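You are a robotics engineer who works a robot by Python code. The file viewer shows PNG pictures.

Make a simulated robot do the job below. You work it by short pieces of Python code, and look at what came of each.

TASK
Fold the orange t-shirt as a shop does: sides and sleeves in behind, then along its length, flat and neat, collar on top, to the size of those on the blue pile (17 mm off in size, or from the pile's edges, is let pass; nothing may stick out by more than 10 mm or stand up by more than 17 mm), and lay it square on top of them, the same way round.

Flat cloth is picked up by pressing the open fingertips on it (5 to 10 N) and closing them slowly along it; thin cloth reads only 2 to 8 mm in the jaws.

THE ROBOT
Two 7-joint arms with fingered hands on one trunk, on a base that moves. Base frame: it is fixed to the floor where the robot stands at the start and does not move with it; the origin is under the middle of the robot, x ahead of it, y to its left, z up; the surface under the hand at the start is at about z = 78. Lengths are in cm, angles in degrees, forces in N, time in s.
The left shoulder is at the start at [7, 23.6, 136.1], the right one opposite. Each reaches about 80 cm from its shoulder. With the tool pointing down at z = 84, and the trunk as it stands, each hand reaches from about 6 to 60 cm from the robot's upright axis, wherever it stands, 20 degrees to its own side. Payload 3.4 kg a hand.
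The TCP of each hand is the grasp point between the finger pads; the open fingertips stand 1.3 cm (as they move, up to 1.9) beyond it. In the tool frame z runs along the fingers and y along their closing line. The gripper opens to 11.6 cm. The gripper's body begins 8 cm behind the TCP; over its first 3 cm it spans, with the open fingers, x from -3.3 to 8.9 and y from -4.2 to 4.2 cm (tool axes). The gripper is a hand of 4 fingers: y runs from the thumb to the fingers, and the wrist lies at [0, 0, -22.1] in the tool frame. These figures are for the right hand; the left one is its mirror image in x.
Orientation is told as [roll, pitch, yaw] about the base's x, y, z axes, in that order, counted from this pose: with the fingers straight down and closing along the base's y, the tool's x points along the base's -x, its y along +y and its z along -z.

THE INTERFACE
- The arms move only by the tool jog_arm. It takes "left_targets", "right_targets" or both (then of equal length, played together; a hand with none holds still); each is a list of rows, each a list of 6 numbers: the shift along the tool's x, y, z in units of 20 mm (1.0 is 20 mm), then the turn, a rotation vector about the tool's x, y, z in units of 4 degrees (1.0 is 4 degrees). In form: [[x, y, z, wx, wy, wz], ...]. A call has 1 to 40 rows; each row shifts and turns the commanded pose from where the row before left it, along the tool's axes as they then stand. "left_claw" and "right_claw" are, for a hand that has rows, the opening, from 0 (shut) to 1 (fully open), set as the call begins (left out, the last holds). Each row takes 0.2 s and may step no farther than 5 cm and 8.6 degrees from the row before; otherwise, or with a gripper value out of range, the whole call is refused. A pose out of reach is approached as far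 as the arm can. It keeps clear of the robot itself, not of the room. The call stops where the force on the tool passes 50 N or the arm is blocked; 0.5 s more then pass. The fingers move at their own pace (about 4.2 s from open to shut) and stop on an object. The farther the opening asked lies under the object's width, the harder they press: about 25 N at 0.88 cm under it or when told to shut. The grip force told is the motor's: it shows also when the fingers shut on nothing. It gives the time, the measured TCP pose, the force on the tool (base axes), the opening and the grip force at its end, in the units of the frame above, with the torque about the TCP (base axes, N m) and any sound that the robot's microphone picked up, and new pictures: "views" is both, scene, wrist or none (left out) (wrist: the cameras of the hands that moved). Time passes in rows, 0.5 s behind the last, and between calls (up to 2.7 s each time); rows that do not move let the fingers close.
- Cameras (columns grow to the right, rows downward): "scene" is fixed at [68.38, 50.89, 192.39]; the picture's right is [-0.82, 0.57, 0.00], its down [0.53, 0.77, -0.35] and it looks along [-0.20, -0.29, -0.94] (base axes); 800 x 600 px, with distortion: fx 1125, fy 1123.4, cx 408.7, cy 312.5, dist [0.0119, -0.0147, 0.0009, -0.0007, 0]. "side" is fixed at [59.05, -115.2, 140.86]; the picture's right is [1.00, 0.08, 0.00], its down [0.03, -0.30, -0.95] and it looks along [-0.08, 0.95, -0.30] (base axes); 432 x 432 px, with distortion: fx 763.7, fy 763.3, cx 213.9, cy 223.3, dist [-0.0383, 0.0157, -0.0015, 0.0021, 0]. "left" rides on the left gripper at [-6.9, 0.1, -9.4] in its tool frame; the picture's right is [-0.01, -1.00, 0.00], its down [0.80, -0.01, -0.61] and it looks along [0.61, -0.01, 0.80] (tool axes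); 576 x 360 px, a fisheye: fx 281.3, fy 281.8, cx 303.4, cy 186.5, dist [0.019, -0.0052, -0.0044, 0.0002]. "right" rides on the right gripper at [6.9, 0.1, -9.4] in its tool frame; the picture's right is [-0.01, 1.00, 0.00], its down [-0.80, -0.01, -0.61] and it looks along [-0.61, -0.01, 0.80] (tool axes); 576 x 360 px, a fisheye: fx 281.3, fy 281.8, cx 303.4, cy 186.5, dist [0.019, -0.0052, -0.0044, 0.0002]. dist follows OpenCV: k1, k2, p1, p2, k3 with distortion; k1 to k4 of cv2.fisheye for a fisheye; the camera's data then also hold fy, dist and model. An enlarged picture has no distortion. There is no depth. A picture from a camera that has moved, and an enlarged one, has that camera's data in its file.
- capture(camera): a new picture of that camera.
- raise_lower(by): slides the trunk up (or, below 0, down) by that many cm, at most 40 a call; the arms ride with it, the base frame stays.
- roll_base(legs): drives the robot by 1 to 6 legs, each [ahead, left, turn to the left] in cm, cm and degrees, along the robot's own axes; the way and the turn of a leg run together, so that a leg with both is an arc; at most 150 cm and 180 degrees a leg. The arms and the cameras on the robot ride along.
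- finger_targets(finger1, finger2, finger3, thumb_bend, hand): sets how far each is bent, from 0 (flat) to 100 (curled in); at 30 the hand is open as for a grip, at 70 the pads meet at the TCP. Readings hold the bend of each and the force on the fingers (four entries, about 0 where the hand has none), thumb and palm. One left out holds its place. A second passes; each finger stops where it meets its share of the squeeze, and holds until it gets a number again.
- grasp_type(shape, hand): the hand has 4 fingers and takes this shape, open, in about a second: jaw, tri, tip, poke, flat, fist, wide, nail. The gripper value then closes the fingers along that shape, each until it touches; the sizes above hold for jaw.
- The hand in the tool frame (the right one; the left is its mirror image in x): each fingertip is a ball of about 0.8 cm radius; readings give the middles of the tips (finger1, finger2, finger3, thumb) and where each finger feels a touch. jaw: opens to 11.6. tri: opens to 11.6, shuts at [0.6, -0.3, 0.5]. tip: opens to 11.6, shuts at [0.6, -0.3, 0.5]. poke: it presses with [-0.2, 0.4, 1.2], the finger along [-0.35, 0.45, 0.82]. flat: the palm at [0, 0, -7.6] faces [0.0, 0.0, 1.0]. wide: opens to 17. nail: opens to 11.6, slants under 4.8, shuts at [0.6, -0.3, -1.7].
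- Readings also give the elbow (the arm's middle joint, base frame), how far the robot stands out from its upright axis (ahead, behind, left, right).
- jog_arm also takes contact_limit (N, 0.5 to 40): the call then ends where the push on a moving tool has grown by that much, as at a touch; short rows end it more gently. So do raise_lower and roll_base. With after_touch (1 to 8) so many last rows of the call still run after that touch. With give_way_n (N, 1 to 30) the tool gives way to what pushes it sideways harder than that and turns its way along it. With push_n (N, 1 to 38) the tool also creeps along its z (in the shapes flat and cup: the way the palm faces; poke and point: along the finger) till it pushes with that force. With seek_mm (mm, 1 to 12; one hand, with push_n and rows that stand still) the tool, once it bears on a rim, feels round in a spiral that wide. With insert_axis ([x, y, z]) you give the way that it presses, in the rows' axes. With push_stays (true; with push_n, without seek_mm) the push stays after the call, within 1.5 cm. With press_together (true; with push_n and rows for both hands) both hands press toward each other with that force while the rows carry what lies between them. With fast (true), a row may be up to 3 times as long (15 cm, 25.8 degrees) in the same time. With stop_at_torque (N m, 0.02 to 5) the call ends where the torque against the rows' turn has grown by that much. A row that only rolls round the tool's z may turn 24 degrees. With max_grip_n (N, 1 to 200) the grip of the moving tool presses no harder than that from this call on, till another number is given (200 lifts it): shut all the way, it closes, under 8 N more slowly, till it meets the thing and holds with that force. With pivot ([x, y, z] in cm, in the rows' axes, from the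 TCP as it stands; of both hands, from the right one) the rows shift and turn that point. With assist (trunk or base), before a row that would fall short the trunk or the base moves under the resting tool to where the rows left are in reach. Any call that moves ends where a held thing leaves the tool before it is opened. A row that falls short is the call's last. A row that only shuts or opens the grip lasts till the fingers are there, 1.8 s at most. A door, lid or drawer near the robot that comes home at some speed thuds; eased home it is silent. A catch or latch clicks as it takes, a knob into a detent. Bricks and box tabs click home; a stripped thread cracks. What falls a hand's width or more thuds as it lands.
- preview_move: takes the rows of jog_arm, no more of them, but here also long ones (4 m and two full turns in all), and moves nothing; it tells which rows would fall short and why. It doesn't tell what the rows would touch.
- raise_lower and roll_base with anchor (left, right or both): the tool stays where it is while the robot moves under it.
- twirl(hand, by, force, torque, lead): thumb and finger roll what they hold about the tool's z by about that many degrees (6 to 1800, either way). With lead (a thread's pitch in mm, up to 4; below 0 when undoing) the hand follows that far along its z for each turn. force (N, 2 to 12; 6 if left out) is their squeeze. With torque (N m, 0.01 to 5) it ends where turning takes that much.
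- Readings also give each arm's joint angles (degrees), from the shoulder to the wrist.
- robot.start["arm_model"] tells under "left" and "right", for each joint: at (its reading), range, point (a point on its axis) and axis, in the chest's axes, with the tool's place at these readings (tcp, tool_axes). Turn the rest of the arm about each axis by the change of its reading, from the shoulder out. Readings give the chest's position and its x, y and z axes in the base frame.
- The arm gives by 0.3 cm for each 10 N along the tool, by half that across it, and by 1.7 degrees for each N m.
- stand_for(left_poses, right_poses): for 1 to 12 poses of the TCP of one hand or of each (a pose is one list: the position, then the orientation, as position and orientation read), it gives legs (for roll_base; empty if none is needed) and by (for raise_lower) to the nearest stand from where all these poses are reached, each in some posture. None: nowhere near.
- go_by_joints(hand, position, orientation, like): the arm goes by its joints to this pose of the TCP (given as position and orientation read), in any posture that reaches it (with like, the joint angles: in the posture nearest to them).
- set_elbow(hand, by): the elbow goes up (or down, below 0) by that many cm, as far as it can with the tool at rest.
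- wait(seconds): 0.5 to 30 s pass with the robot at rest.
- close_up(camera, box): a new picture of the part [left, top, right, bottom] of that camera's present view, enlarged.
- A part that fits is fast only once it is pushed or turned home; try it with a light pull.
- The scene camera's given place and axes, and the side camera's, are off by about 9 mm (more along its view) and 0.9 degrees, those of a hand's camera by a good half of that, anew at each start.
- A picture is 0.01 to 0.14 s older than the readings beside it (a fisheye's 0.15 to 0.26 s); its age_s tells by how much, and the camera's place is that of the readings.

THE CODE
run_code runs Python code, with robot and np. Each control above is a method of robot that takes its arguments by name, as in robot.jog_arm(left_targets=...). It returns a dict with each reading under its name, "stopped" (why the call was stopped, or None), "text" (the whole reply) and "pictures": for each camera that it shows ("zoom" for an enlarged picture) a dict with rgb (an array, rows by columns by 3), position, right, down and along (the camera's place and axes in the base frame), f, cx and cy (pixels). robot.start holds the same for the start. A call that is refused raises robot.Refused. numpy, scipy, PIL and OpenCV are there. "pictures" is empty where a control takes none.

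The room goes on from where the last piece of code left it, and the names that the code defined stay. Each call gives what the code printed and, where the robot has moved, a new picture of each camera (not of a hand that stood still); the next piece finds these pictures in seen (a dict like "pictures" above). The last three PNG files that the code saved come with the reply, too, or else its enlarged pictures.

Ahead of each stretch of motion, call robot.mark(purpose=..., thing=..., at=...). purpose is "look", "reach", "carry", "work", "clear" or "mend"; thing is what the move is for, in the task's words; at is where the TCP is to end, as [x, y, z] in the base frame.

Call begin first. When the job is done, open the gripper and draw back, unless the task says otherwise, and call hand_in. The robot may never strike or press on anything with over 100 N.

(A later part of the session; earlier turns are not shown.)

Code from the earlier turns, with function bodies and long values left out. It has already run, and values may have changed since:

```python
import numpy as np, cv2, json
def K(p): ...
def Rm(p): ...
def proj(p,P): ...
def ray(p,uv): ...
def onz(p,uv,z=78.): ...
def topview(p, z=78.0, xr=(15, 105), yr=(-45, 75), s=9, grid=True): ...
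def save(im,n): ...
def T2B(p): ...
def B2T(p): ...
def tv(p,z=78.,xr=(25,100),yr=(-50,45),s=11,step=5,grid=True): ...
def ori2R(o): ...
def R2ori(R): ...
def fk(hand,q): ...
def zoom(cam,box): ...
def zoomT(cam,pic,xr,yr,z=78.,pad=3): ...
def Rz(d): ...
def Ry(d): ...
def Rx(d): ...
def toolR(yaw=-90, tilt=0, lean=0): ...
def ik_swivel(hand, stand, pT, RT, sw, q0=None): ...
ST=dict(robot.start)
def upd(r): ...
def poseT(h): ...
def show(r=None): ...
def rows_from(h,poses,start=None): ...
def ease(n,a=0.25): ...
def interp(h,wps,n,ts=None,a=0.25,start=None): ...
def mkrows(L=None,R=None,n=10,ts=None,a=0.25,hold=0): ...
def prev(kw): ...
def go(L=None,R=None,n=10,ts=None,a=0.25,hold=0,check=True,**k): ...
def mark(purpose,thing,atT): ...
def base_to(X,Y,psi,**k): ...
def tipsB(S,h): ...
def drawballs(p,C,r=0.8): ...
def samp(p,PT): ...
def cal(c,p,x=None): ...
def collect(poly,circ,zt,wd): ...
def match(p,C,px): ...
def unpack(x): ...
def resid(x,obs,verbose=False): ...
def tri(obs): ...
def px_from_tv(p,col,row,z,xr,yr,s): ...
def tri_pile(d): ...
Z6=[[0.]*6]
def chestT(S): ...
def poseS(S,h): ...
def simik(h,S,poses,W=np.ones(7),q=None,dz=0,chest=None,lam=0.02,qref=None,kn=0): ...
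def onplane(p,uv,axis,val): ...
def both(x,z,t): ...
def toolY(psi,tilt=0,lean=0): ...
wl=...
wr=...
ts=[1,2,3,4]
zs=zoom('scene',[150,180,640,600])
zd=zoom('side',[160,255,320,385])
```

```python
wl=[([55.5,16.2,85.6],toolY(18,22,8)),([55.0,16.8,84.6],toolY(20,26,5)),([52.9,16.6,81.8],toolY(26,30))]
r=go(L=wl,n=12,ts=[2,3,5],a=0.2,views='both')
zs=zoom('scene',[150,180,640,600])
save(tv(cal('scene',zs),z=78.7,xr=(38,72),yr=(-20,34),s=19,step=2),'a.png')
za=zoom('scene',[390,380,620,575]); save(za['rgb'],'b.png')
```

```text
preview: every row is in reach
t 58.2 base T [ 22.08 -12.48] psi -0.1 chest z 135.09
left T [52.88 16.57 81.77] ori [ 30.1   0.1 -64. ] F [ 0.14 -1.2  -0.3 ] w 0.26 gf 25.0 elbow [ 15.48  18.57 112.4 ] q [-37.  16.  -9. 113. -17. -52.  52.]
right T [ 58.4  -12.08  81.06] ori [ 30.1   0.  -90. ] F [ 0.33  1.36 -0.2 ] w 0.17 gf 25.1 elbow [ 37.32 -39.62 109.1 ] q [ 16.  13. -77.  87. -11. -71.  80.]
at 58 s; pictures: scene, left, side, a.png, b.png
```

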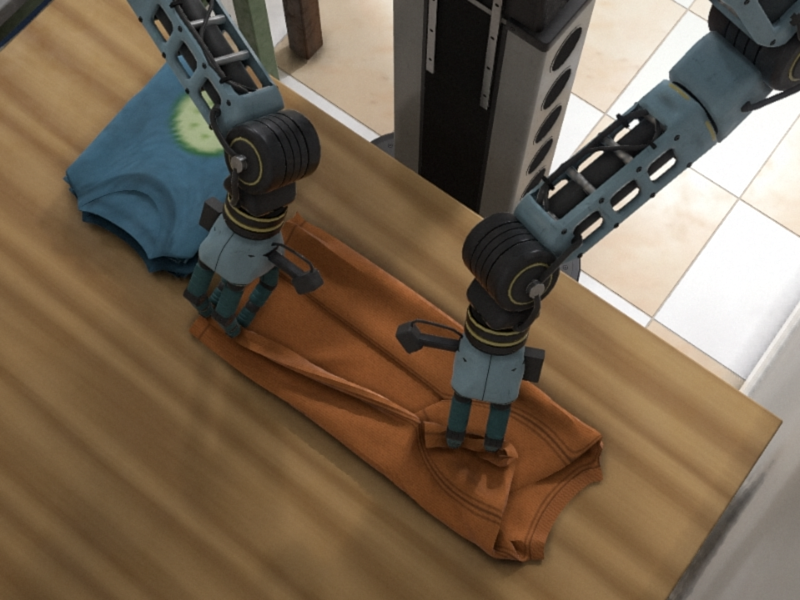

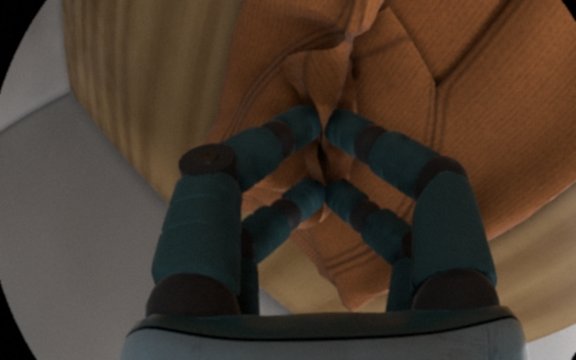

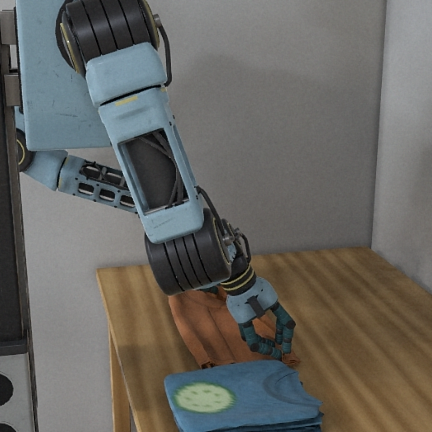

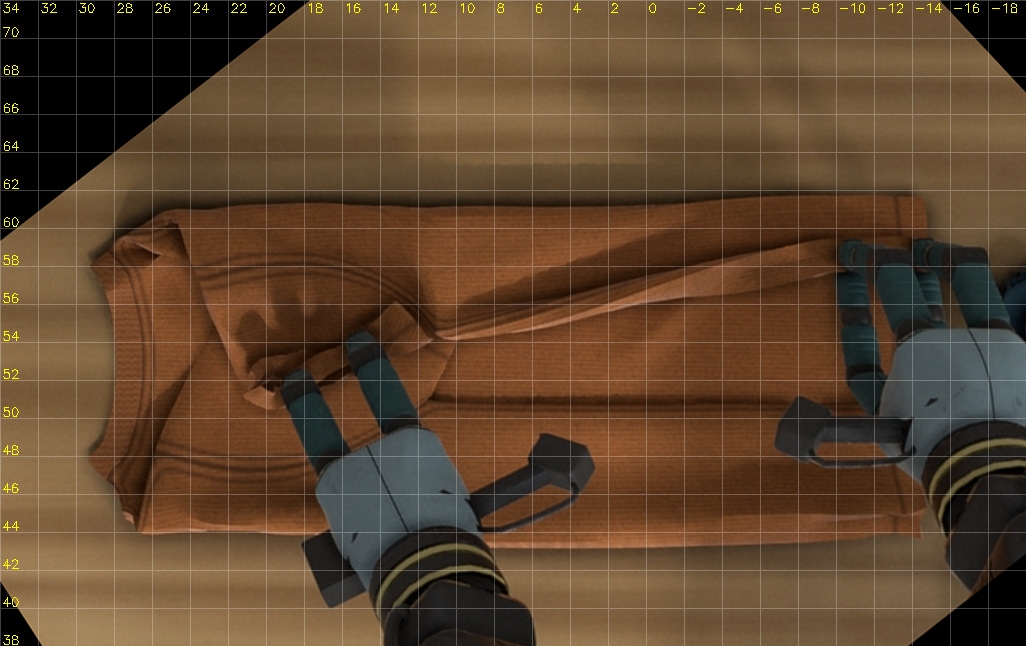

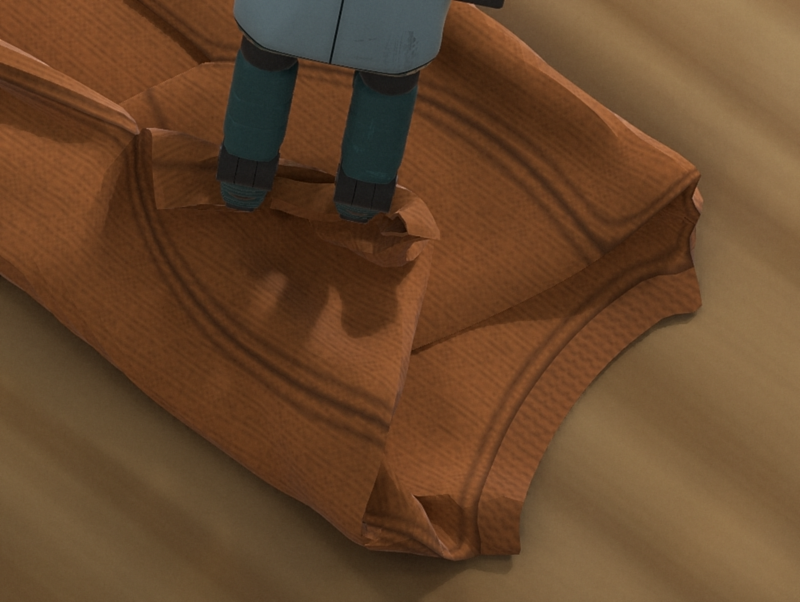

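```python
nl=np.array([np.cos(np.radians(26)),np.sin(np.radians(26)),0]); pl=np.array([52.9,16.6,0])
wl=[(pl-0.1*nl+[0,0,81.9],toolY(26,29)),(pl-2.3*nl+[0,0,81.7],toolY(26,16)),(pl-5.2*nl+[0,0,81.9],toolY(26,10)),(pl-6.0*nl+[0,0,85],toolY(22,8)),([47,15,90],toolY(10,5))]
wr=[([58.3,-12.05,81.1],toolY(0,29)),([56.2,-12.05,80.9],toolY(0,16)),([53.6,-12.05,81.0],toolY(0,10)),([52.6,-12.05,84.5],toolY(0,8)),([52,-12,90],toolY(0,5))]
ts=[4,8,12,15,18]
for h,w in(('left',wl),('right',wr)):
    o=simik(h,ST,interp(h,w,22,ts)); print(h,np.round(o[-1][0]),o[-1][1],max(k[1][1] for k in o),max(k[2] for k in o))
mark('clear','orange t-shirt, second side fold',[47,15,90])
r=go(L=wl,R=wr,n=19,ts=ts,a=0.1,left_claw=0.22,right_claw=0.22,views='both')
zs=zoom('scene',[150,180,640,600])
save(tv(cal('scene',zs),z=78.7,xr=(38,72),yr=(-20,34),s=19,step=2),'a.png')
zd=zoom('side',[160,255,320,385]); save(cv2.resize(zd['rgb'],None,fx=2,fy=2,interpolation=cv2.INTER_CUBIC),'c.png')
```

```text
left [-38.  31.  -2. 133.  19. -86.  32.] [ 16.55  25.01 114.82] 25.014132591068467 6.122635887924618e-14
right [ 18.  14. -67. 106.  18. -98.  69.] [ 38.47 -40.08 109.66] -39.10925111574256 3.410251121266567e-14
preview: every row is in reach
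t 62.6 base T [ 22.08 -12.48] psi -0.1 chest z 135.1
left T [47.07 15.03 89.99] ori [  4.7   0.  -80.1] F [-0.53 -0.35 -0.7 ] w 2.49 gf 0.1 elbow [ 16.75  25.2  114.9 ] q [-39.  31.  -2. 133.  19. -86.  32.]
right T [ 52.01 -11.96  89.99] ori [  5.2   0.1 -90.1] F [-0.32  0.63 -0.8 ] w 2.52 gf 0.1 elbow [ 38.4  -40.18 109.6 ] q [ 18.  14. -67. 106.  17. -98.  69.]
at 63 s; pictures: scene, right, left, side, a.png, c.png
```

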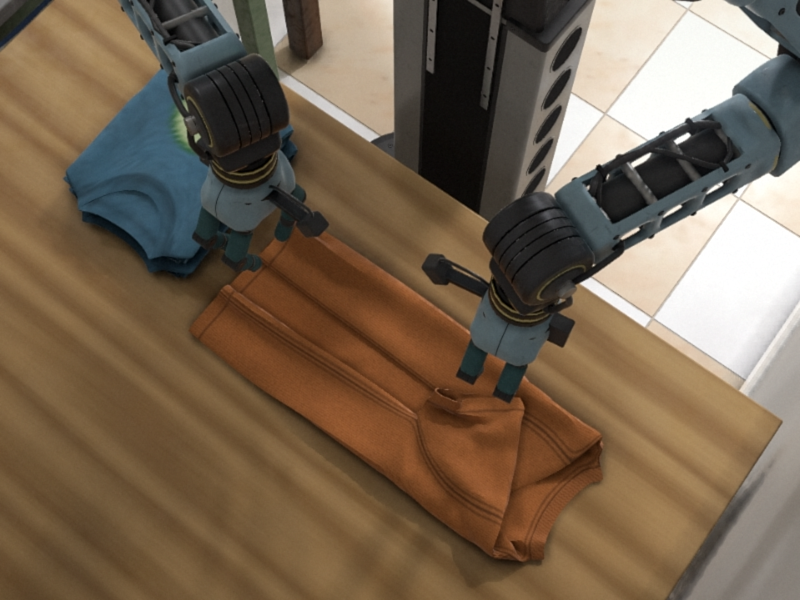

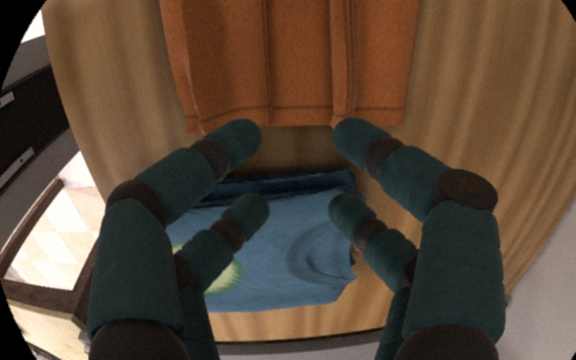

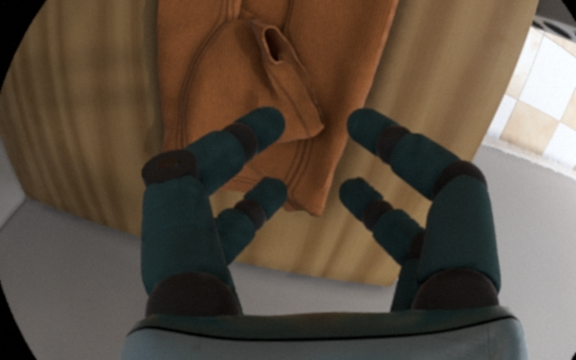

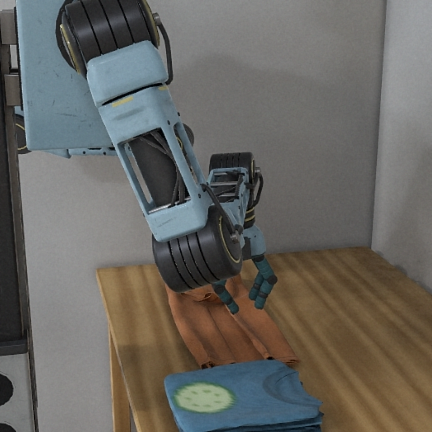

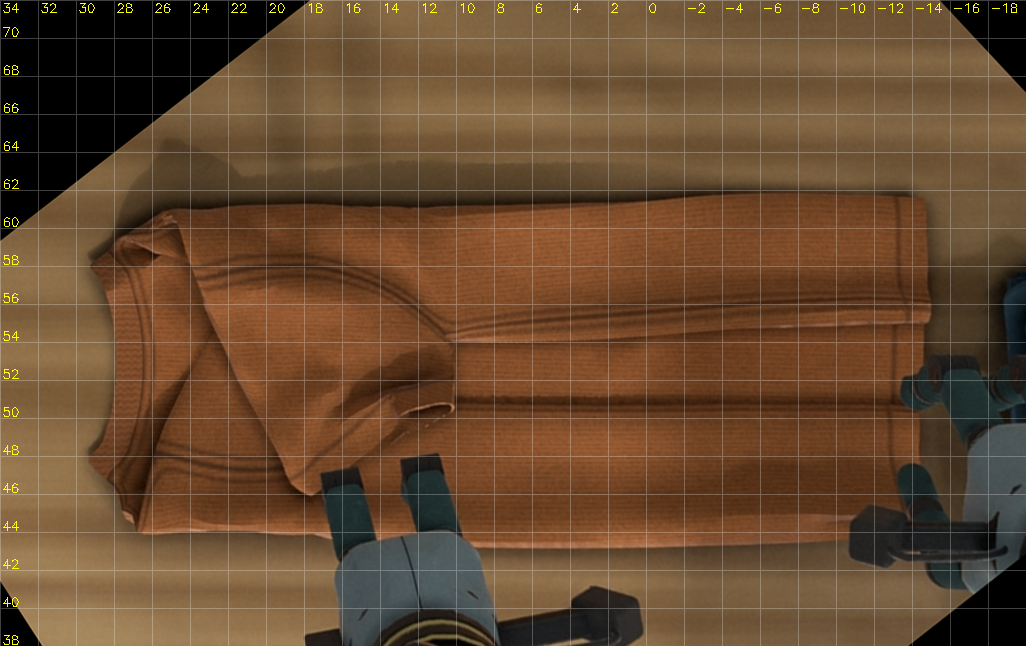

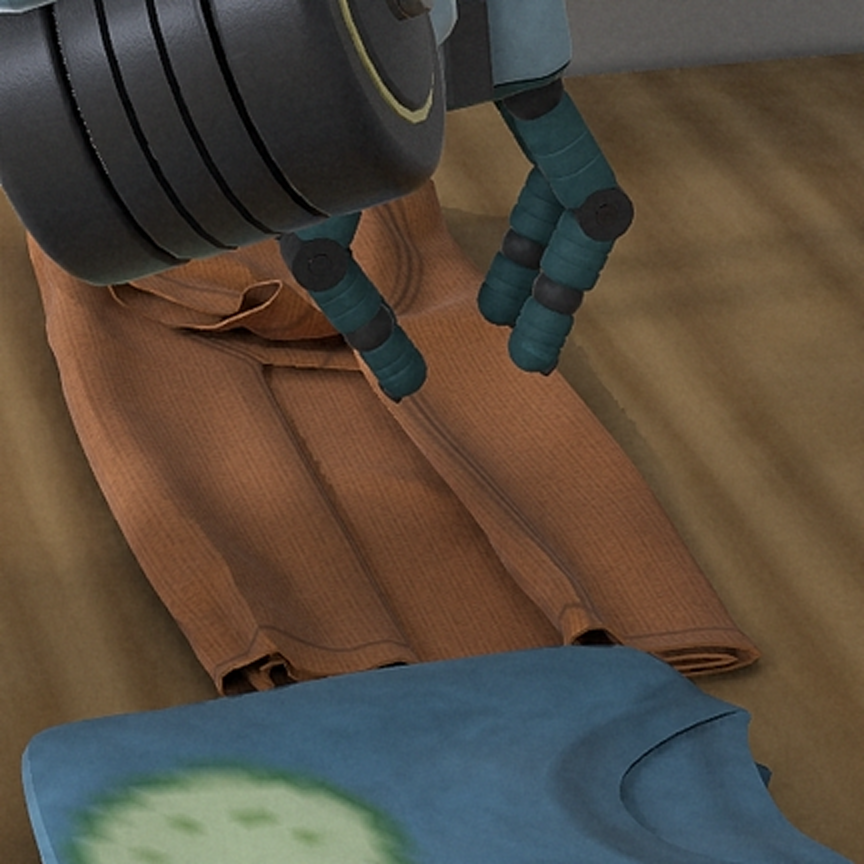

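```python
za=zoom('scene',[390,350,620,575]); zb=zoom('left',[190,0,370,170]); zc=zoom('right',[150,0,430,150])
zd=zoom('side',[165,270,255,330])
save(za['rgb'],'a.png'); save(np.hstack([zb['rgb'],zc['rgb']]),'b.png'); save(cv2.resize(zd['rgb'],None,fx=2,fy=2,interpolation=cv2.INTER_CUBIC),'c.png')
```

```text
at 63 s; pictures: a.png, b.png, c.png
```

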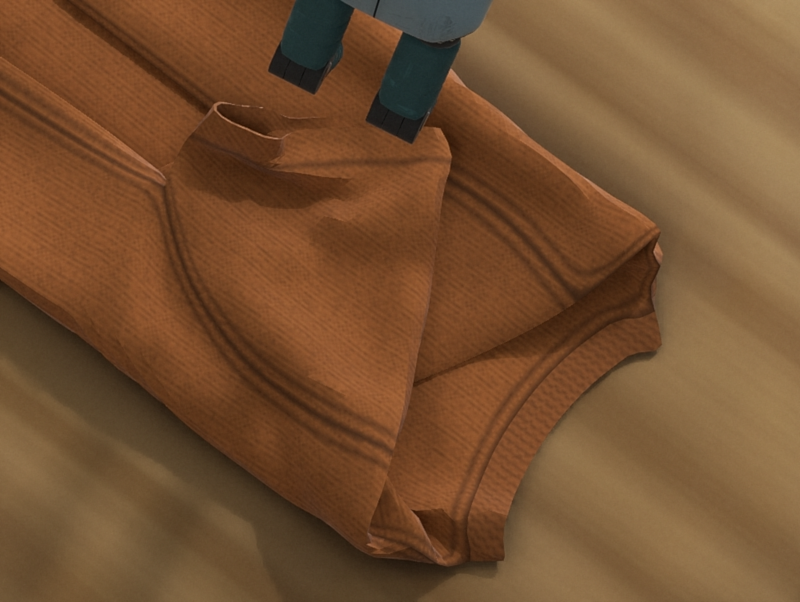

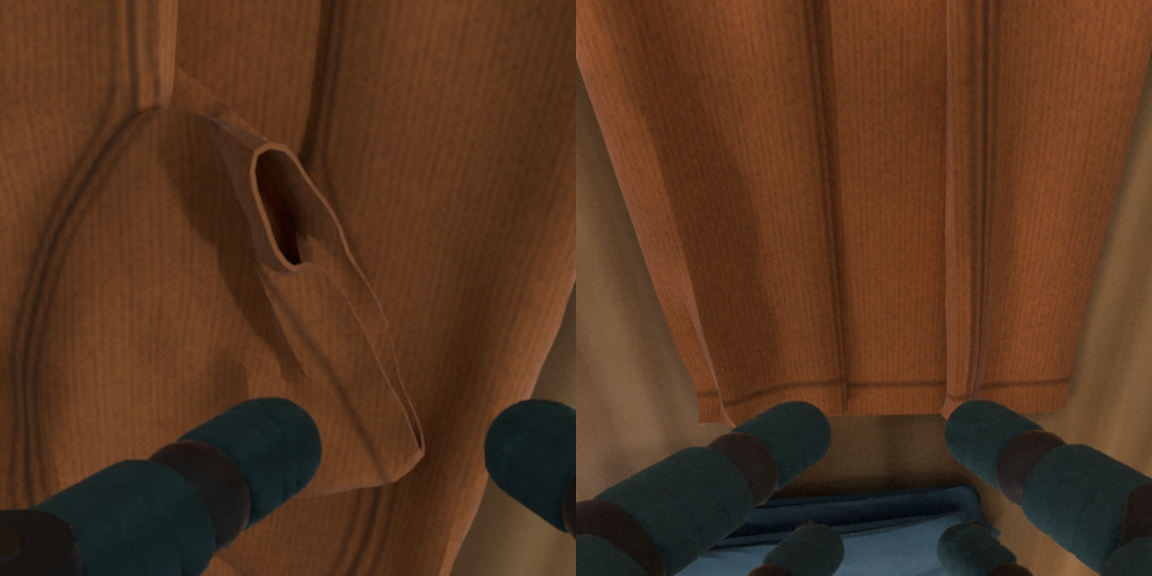

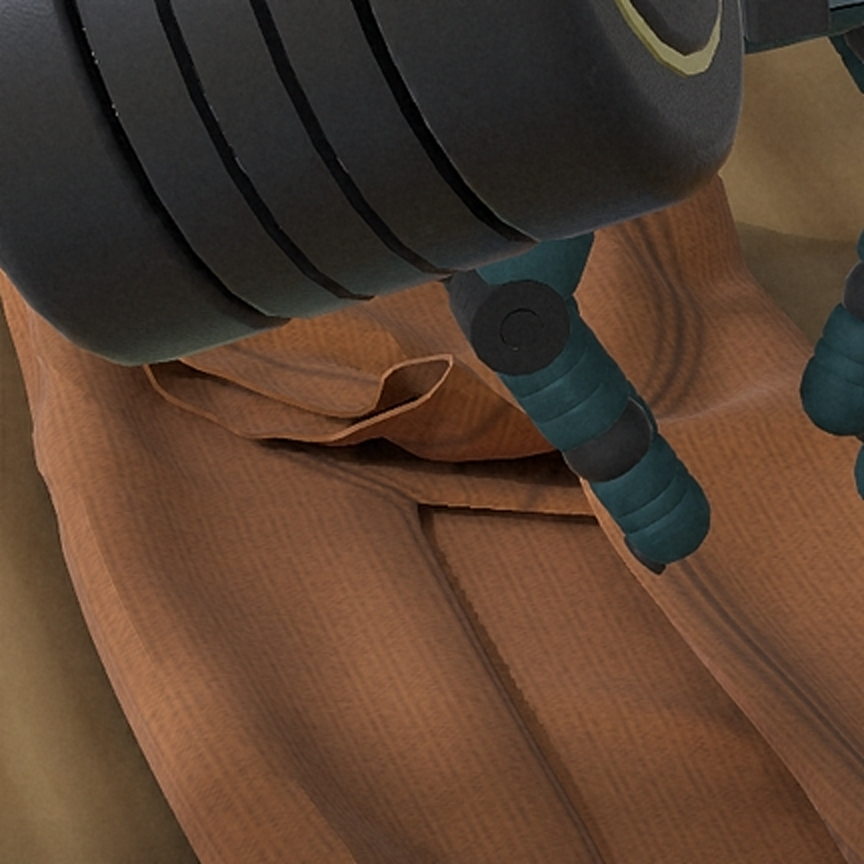

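```python
from scipy.ndimage import gaussian_filter, uniform_filter
def sweep(pics,xr,yr,zs,s=12,win=1.0,hp=0.5):
    sc=[]
    for z in zs:
        ims=[];ms=[]
        for p in pics:
            g=tv(p,z=z,xr=xr,yr=yr,s=s,grid=False).astype(float); m=(g[...,0]>1.15*g[...,1])&(g[...,0]>25)
            l=np.log(g[...,0]+g[...,1]+5); l=gaussian_filter(l,0.7); l=l-gaussian_filter(l,hp*s); ims.append(l*m); ms.append(m)
        tot=0;n=0
        for i in range(len(pics)):
            for j in range(i):
                f=lambda a:gaussian_filter(a,win*s/2)
                c=f(ims[i]*ims[j])/np.sqrt(f(ims[i]**2)*f(ims[j]**2)+1e-12); v=f((ms[i]&ms[j]).astype(float))>0.9
                tot=tot+c*v; n=n+v
        sc.append(tot/np.maximum(n,1))
    sc=np.array(sc); return np.array(zs)[sc.argmax(0)],sc.max(0)
def hshow(H,C,xr,yr,s,lo,hi,thr=0.35,step=2):
    im=cv2.applyColorMap(np.uint8(np.clip((H-lo)/(hi-lo),0,1)*255),cv2.COLORMAP_JET)[...,::-1].copy(); im[C<thr]=40
    im=cv2.resize(im,None,fx=2,fy=2,interpolation=cv2.INTER_NEAREST)
    for x in np.arange(np.ceil(xr[0]/step)*step+step,xr[1],step):
        for y in np.arange(np.ceil(yr[0]/step)*step+step,yr[1],step):
            r,c=int((xr[1]-x)*s),int((yr[1]-y)*s)
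            if C[r,c]>thr: cv2.putText(im,'%.1f'%(H[r,c]-lo),(2*c-12,2*r+4),0,.4,(0,0,0),1)
    for x in np.arange(np.ceil(xr[0]/step)*step,xr[1],step): cv2.putText(im,'%d'%x,(0,int((xr[1]-x)*s*2)+4),0,.4,(255,255,255),1)
    for y in np.arange(np.ceil(yr[0]/step)*step,yr[1],step): cv2.putText(im,'%d'%y,(int((yr[1]-y)*s*2)-8,10),0,.4,(255,255,255),1)
    return im
zl2=zoom('left',[140,0,420,230])
xr,yr=(41,64),(6,32)
H,C=sweep([cal('scene',za),cal('left',zl2)],xr,yr,np.arange(77.8,83,0.1),s=16)
save(hshow(H,C,xr,yr,16,78,82),'a.png')
zs2=zoom('scene',[185,205,420,430]); xr,yr=(41,64),(-17,2)
H,C=sweep([cal('scene',zs2),cal('right',zc)],xr,yr,np.arange(77.8,83,0.1),s=16)
save(hshow(H,C,xr,yr,16,78,82),'b.png')
print('cuff corner',tri([(cal('scene',za),(217,103)),(cal('left',zb),(268,146)),(cal('side',zd),(225,178))]))
print('cuff tip',tri([(cal('scene',za),(439,128)),(cal('left',zb),(423,452)),(cal('side',zd),(72,183))]))
print('armpit',tri([(cal('scene',za),(164,182)),(cal('left',zb),(160,106))]))
```

```text
cuff corner (array([51.41, 10.62, 82.09]), [0.12, 0.19, 0.21])
cuff tip (array([46.3 , 17.79, 79.56]), [0.1, 0.1, 0.14])
armpit (array([54.43, 10.59, 79.29]), [0.01, 0.01])
at 63 s; pictures: a.png, b.png
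```

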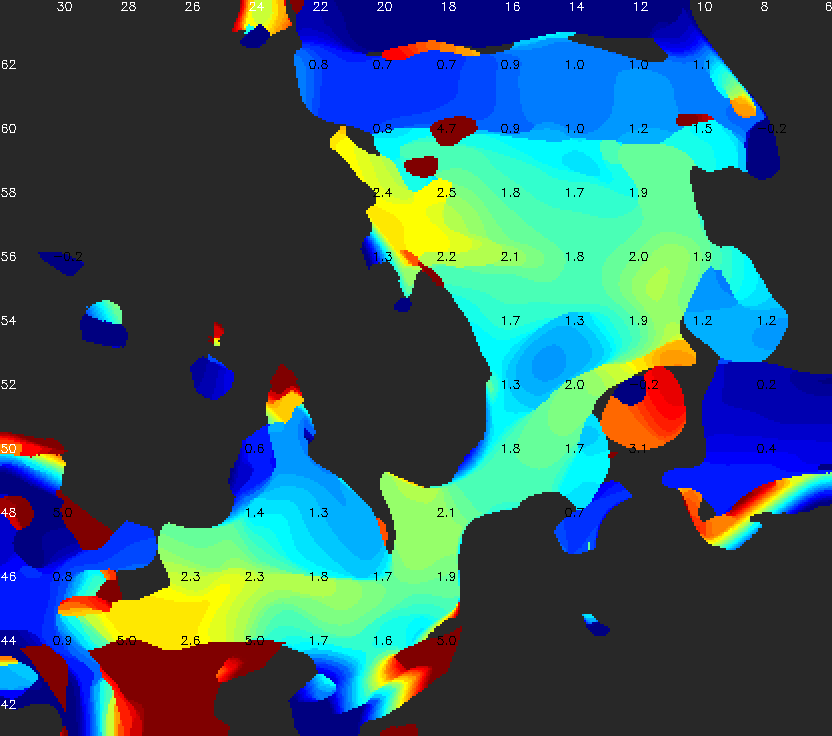

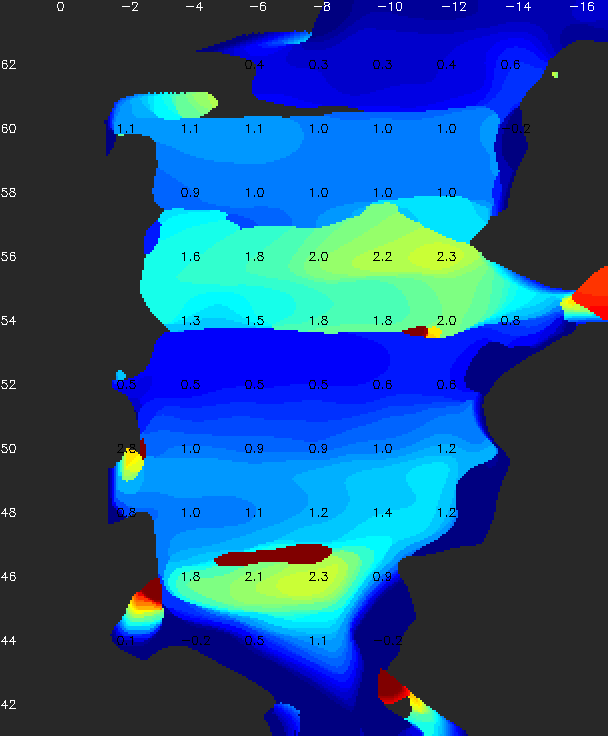

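```python
wl=[([53.5,13,86.5],toolY(18)),([54.2,12.6,83.4],toolY(22)),([52.0,11.9,81.8],toolY(22)),([50.2,11.3,81.0],toolY(22))]
wr=[([51,-11.5,87],toolY(0)),([50.5,-11.3,84.5],toolY(0)),([50.5,-11.3,82.3],toolY(0)),([50.5,-11.3,80.9],toolY(0))]
ts=[5,8,11,14]
for h,w in(('left',wl),('right',wr)):
    o=simik(h,ST,interp(h,w,14,ts)); print(h,np.round(o[-1][0]),o[-1][1],max(k[1][1] for k in o),max(k[2] for k in o))
mark('work','orange t-shirt: smooth the cuff and the folds flat',[50.2,11.3,80.5])
r=go(L=wl,R=wr,n=14,ts=ts,a=0.15,left_claw=0.0,right_claw=0.76)
r=upd(robot.jog_arm(left_targets=Z6*5,right_targets=Z6*5,push_n=8,views='both')); show(r)
za=zoom('scene',[220,180,620,575]); save(za['rgb'],'a.png')
```

```text
left [-22.  20. -13. 109.  13. -82.  41.] [ 21.87  20.17 110.11] 25.086947652651787 3.8428474007872526e-14
right [ 16.  10. -69.  87.  18. -84.  66.] [ 37.31 -38.11 109.03] -38.11080694117135 2.7263605556574838e-14
preview: every row is in reach
t 65.9 base T [ 22.08 -12.48] psi -0.1 chest z 135.1
left T [50.21 11.28 81.07] ori [  0.    0.  -68.1] F [ 0.   0.  -0.1] w 0.0 gf 25.6 elbow [ 21.75  20.14 110.2 ] q [-23.  20. -13. 109.  13. -82.  41.]
right T [ 50.49 -11.31  80.89] ori [ -0.3  -0.1 -90. ] F [-0.    0.32 -0.1 ] w 8.76 gf 0.0 elbow [ 37.17 -38.11 108.9 ] q [ 15.  10. -68.  87.  18. -84.  65.]
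t 67.5 base T [ 22.08 -12.48] psi -0.1 chest z 135.11
left T [50.2  11.3  79.88] ori [  0.   0. -68.] F [0.06 0.19 0.8 ] w 0.0 gf 25.4 elbow [ 22.01  19.95 110.  ] q [-22.  20. -14. 107.  13. -80.  40.]
right T [ 50.51 -11.3   79.76] ori [ -0.3  -0.1 -90. ] F [-0.    0.32  1.3 ] w 8.79 gf 0.2 elbow [ 37.07 -37.76 108.9 ] q [ 15.   9. -68.  85.  18. -82.  65.]
at 68 s; pictures: scene, right, left, side, a.png
```

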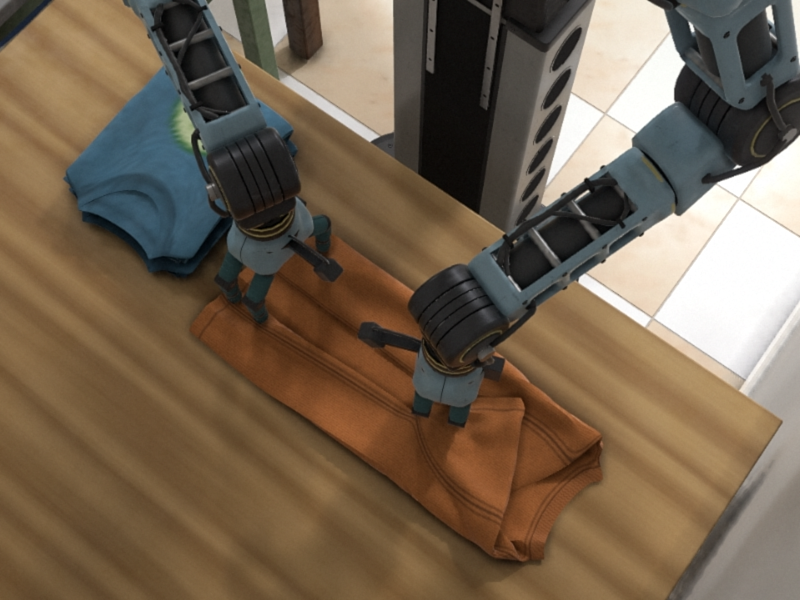

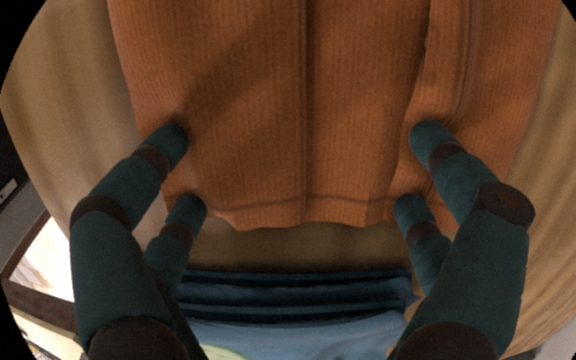

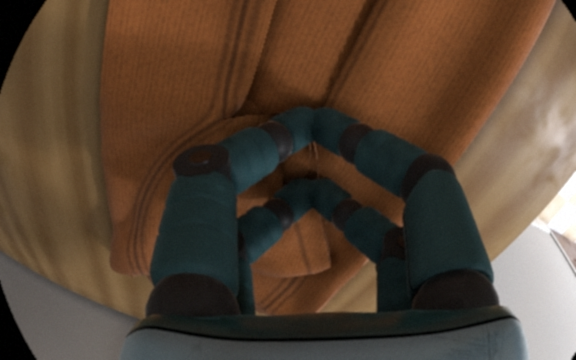

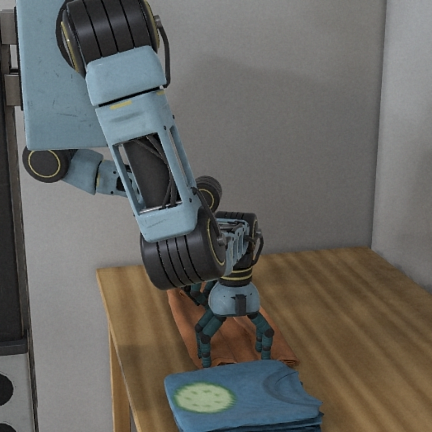

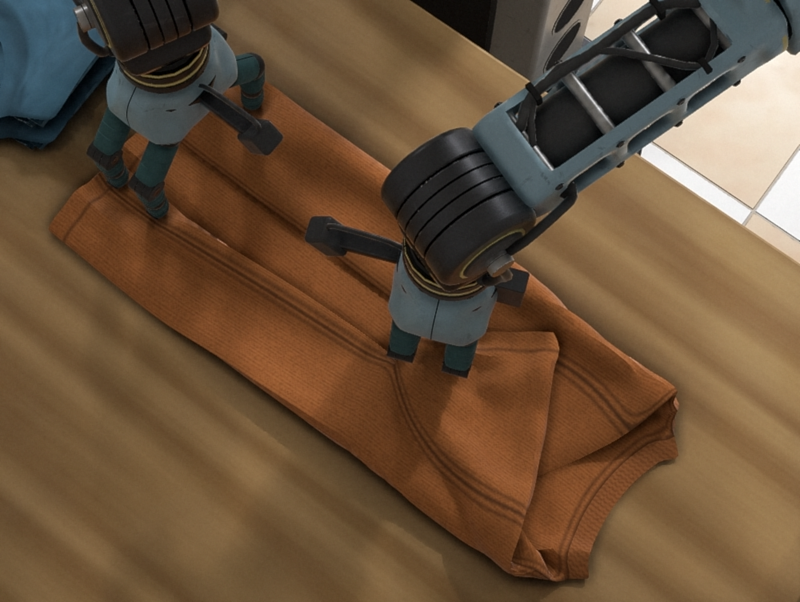

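```python
r=upd(robot.jog_arm(left_targets=Z6*2,right_targets=Z6*2,push_n=8)); show(r)
def slide_poses(u,z=79.8,C0=np.array([52.55,7.3]),C1=np.array([57,-5.]),off=12.5,ang=90):
    th=ang*u; sy=np.clip((u-0.35)/0.65,0,1); sy=sy*sy*(3-2*sy); sx=u
    c=np.array([C0[0]+(C1[0]-C0[0])*sx,C0[1]+(C1[1]-C0[1])*sy,z]); d=Rz(th)@np.array([0,off,0.])
    return (c+d,toolY(th)),(c-d,toolY(th))
us=np.linspace(0,1,13)
for (X,Y,psi,zc) in [(22.08,-12.48,0,125),(20,-11,12,125),(18,-10,20,123)]:
    print(X,Y,psi,zc)
    ch=(np.array([X+.3,Y,zc]),Rz(psi))
    for i,h in enumerate(('left','right')):
        ps=interp(h,[slide_poses(0)[i]],8)+[slide_poses(u)[i] for u in us]
        o=simik(h,ST,ps,chest=ch)
        for k in (o[8],o[14],o[-1]): print('  ',h,np.round(k[0]),k[1],round(k[2],2))
        print('   maxY',max(k[1][1] for k in o))
cor=np.array([[43.7,-14.6],[61.8,-14.6],[43.3,0]])-[52.55,7.3]
for u in us:
    a,b=slide_poses(u); c=(a[0]+b[0])[:2]/2; print(round(u,2),(cor@Rz(90*u)[:2,:2].T+c).ravel())
```

```text
t 68.5 base T [ 22.08 -12.48] psi -0.1 chest z 135.12
left T [50.21 11.3  79.71] ori [  0.1   0.1 -68. ] F [-0.14  0.88  5.6 ] w 0.0 gf 25.0 elbow [ 22.1   19.92 110.  ] q [-22.  20. -14. 106.  13. -80.  40.]
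right T [ 50.47 -11.31  79.62] ori [ -0.2  -0.1 -90. ] F [0.63 0.32 5.  ] w 8.76 gf 0.0 elbow [ 37.07 -37.76 108.9 ] q [ 15.   9. -68.  84.  17. -82.  65.]
22.08 -12.48 0 125
   left [-23.  36.   0. 119.  33. -91.  17.] [ 22.97  27.04 103.58] 0.0
   left [-37.  17.   2. 132.  15. -94.  55.] [ 15.78  18.98 102.33] 0.0
   left [-37. -13. -27. 124. -26. -94. 104.] [ 15.25   3.61 102.42] 0.0
   maxY 27.037232962533164
   right [ 22.  -1. -66.  89.  20. -99.  68.] [ 40.23 -33.01 100.09] 0.0
   right [ 42. -10. -68.  59.  35. -87.  16.] [ 47.51 -28.75 106.06] 0.0
   right [ 52. -14. -71.  41.  45. -79. -37.] [ 50.03 -27.12 109.76] 0.0
   maxY -27.118223866191883
20 -11 12 125
   left [  1.  26. -19. 107.  25. -98.  12.] [ 22.55  24.94 100.14] 0.0
   left [ -17.   13.  -14.  121.    9. -102.   52.] [15.81 17.87 98.63] 0.0
   left [-25. -14. -35. 112. -25. -98. 103.] [ 15.2    3.29 100.35] 0.0
   maxY 24.944949064408256
   right [ 19.  12. -59. 100.  23. -99.  73.] [ 42.49 -33.88  99.7 ] 0.0
   right [ 39.   8. -63.  75.  37. -89.  21.] [ 49.9 -30.3 104.5] 0.0
   right [ 48.   9. -67.  63.  47. -83. -30.] [ 52.91 -29.93 107.67] 0.0
   maxY -29.92541656317532
18 -10 20 123
   left [  14.   17.  -27.   98.   22. -103.    9.] [22.56 23.59 97.88] 0.0
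   left [  -5.    8.  -23.  114.    5. -107.   50.] [16.19 16.85 95.68] 0.0
   left [ -17.  -18.  -41.  104.  -25. -102.  103.] [15.29  2.86 98.08] 0.0
   maxY 23.58592339177612
   right [  17.   21.  -52.  109.   27. -102.   76.] [ 44.14 -34.27  98.35] 0.0
   right [ 37.  20. -57.  86.  41. -93.  25.] [ 51.21 -31.03 102.69] 0.0
   right [ 46.  23. -62.  75.  50. -86. -26.] [ 54.11 -31.04 105.79] 0.0
   maxY -31.031751665052482
0.0 [ 43.7 -14.6  61.8 -14.6  43.3   0. ]
0.08 [ 47.01 -15.57  64.95 -13.21  44.7   -1.14]
0.17 [ 50.41 -16.14  67.89 -11.46  46.25  -2.15]
0.25 [ 53.87 -16.32  70.59  -9.39  47.91  -2.98]
0.33 [ 57.32 -16.09  72.99  -7.04  49.67  -3.65]
0.42 [ 60.71 -15.82  75.07  -4.81  51.51  -4.48]
0.5 [ 64.   -16.11  76.8   -3.31  53.4   -6.07]
0.58 [ 67.13 -16.67  78.15  -2.31  55.31  -8.1 ]
0.67 [ 70.06 -17.23  79.11  -1.55  57.21 -10.27]
0.75 [ 72.73 -17.5   79.66  -0.78  59.09 -12.28]
0.83 [ 75.12 -17.21  79.81   0.28  60.92 -13.81]
0.92 [ 77.19 -16.08  79.55   1.87  62.66 -14.57]
1.0 [ 78.9  -13.85  78.9    4.25  64.3  -14.25]
at 69 s; pictures: scene, side
```

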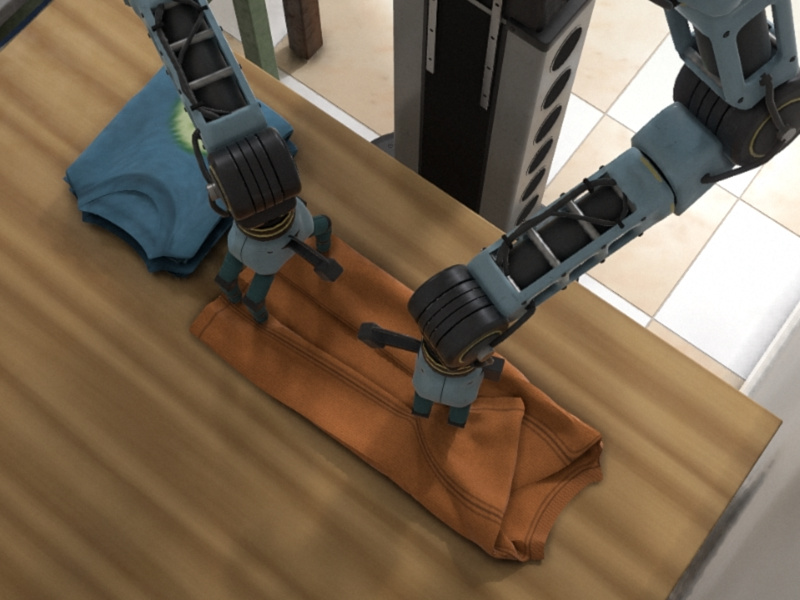

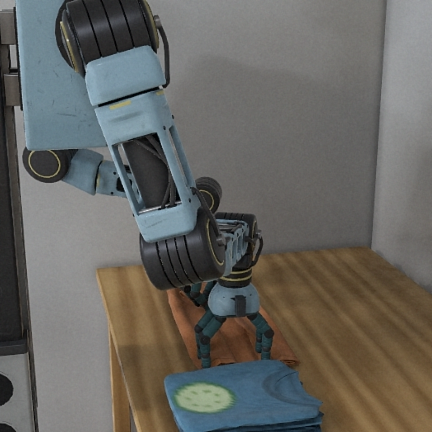

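```python
a0,b0=slide_poses(0,z=92.8)
wl=[([50.2,11.4,83.5],toolY(22)),([51,14.5,89],toolY(14)),a0]
wr=[([50.5,-11.3,83.5],toolY(0)),([51.2,-9.5,89],toolY(0)),b0]
ts=[3,6,10]
for h,w in(('left',wl),('right',wr)):
    o=simik(h,ST,interp(h,w,14,ts)); print(h,np.round(o[-1][0]),o[-1][1],max(k[1][1] for k in o),max(k[2] for k in o))
mark('reach','orange t-shirt, folded strip',[52.55,19.8,79.8])
r=go(L=wl,R=wr,n=10,ts=ts,a=0.2,left_claw=1.0,right_claw=1.0,views='both')
zsA=zoom('scene',[185,205,420,430]); zrA=zoom('right',[150,0,430,200]); zsB=zoom('scene',[380,340,620,575]); zlA=zoom('left',[140,0,440,200])
xr,yr=(41,64),(-17,6)
H,C=sweep([cal('scene',zsA),cal('right',zrA)],xr,yr,np.arange(77.8,82,0.1),s=16); save(hshow(H,C,xr,yr,16,78,82),'a.png')
save(zsA['rgb'],'b.png'); save(np.hstack([zlA['rgb'],zrA['rgb']]),'c.png')
```

```text
left [-23.  37.   2. 124.  35. -96.  18.] [ 23.11  27.68 113.94] 27.675756453337385 3.137671763769791e-14
right [  23.   -1.  -65.   93.   21. -103.   68.] [ 40.53 -32.84 110.47] -32.84372063185899 3.5704330589399866e-14
preview: every row is in reach
t 71.0 base T [ 22.08 -12.48] psi -0.1 chest z 135.1
left T [52.55 19.8  92.54] ori [  0.1   0.  -89.8] F [ 0.26 -0.19 -0.2 ] w 11.43 gf 0.2 elbow [ 23.02  27.71 114.  ] q [-24.  37.   2. 125.  34. -96.  19.]
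right T [52.52 -5.19 92.64] ori [  0.1   0.1 -90. ] F [-0.6   0.09 -0.9 ] w 11.54 gf 0.0 elbow [ 40.18 -32.98 110.1 ] q [  21.   -1.  -65.   94.   19. -104.   68.]
at 71 s; pictures: scene, right, left, side, a.png, b.png, c.png
```

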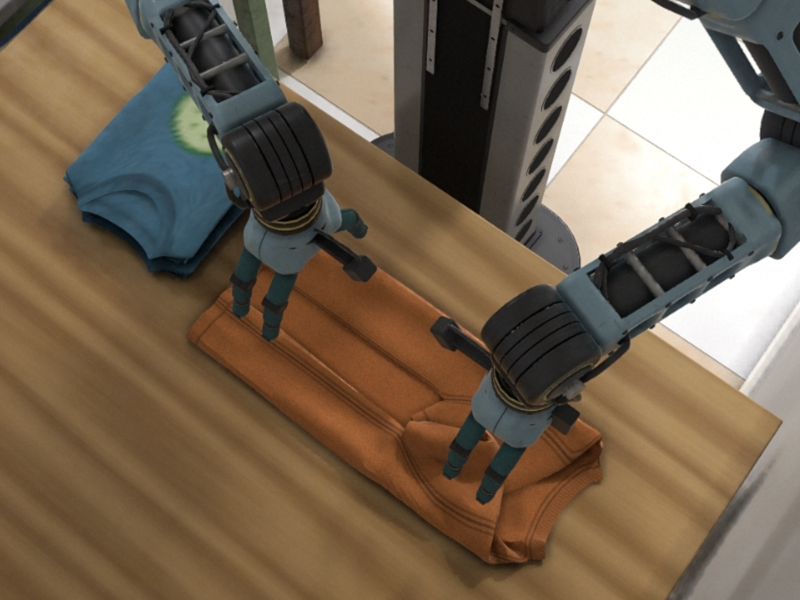

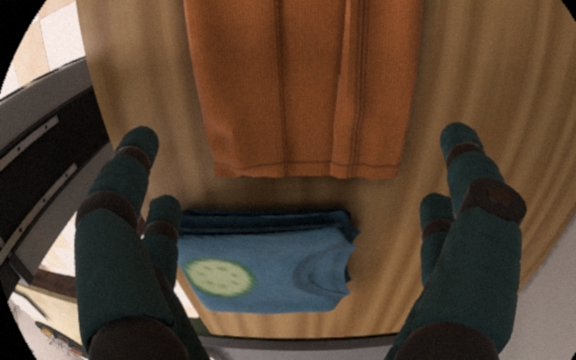

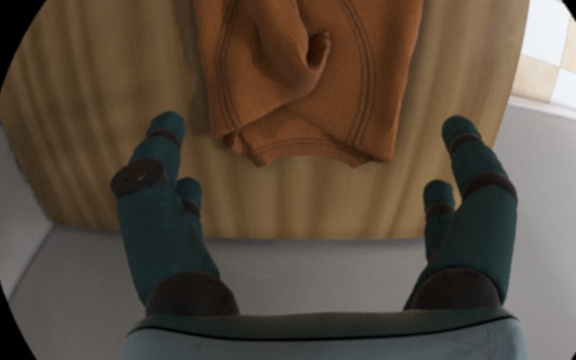

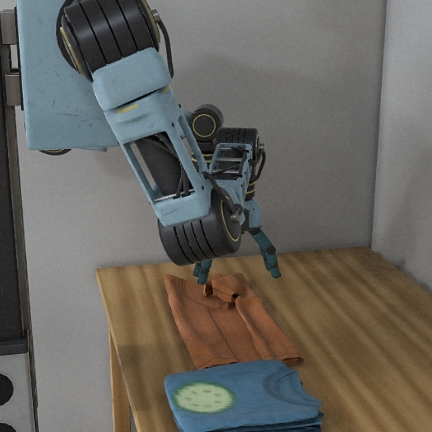

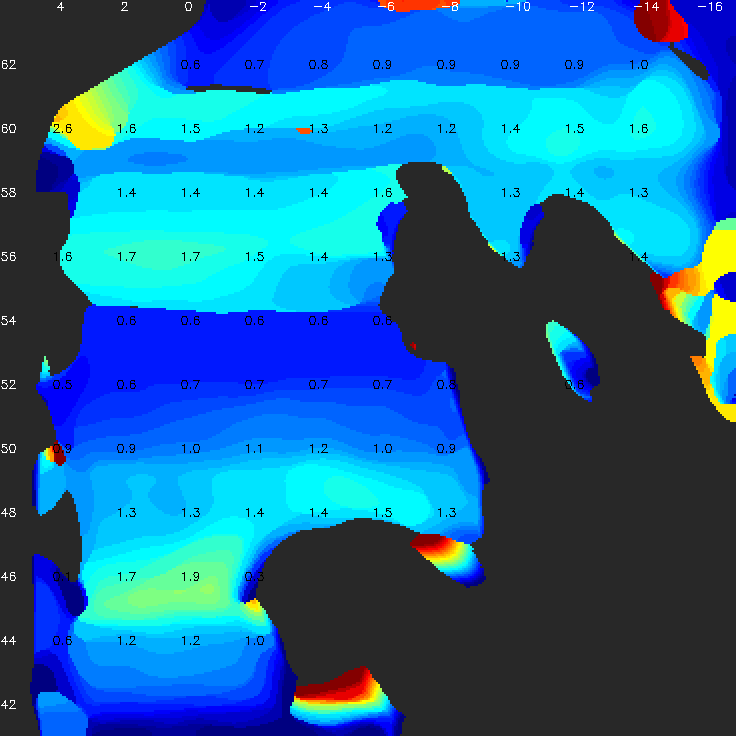

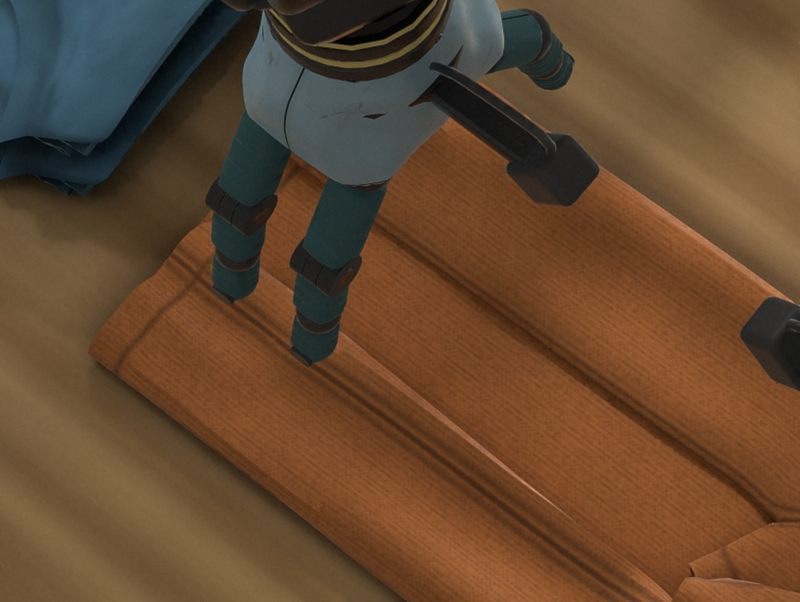

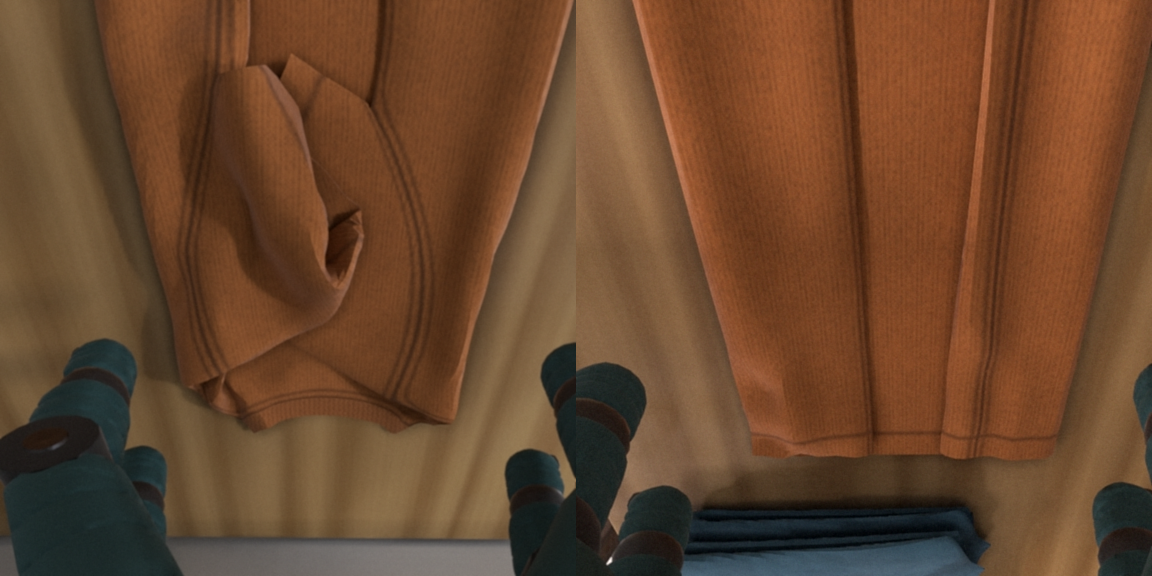

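```python
zsB=zoom('scene',[370,370,620,580]); zlA=zoom('left',[190,0,430,180]); zd=zoom('side',[160,262,270,330])
save(zsB['rgb'],'a.png'); save(np.hstack([cv2.resize(zlA['rgb'],(720,720)),cv2.resize(zd['rgb'],(720,720),interpolation=cv2.INTER_CUBIC)]),'b.png')
xr,yr=(41,65),(4,31)
H,C=sweep([cal('scene',zsB),cal('left',zlA)],xr,yr,np.arange(77.8,84,0.1),s=16); 
save(np.hstack([cv2.resize(hshow(H,C,xr,yr,16,78,84),None,fx=.75,fy=.75),tv(cal('left',zlA),z=79.5,xr=xr,yr=yr,s=24,step=2)]),'c.png')
```

```text
at 71 s; pictures: a.png, b.png, c.png
```

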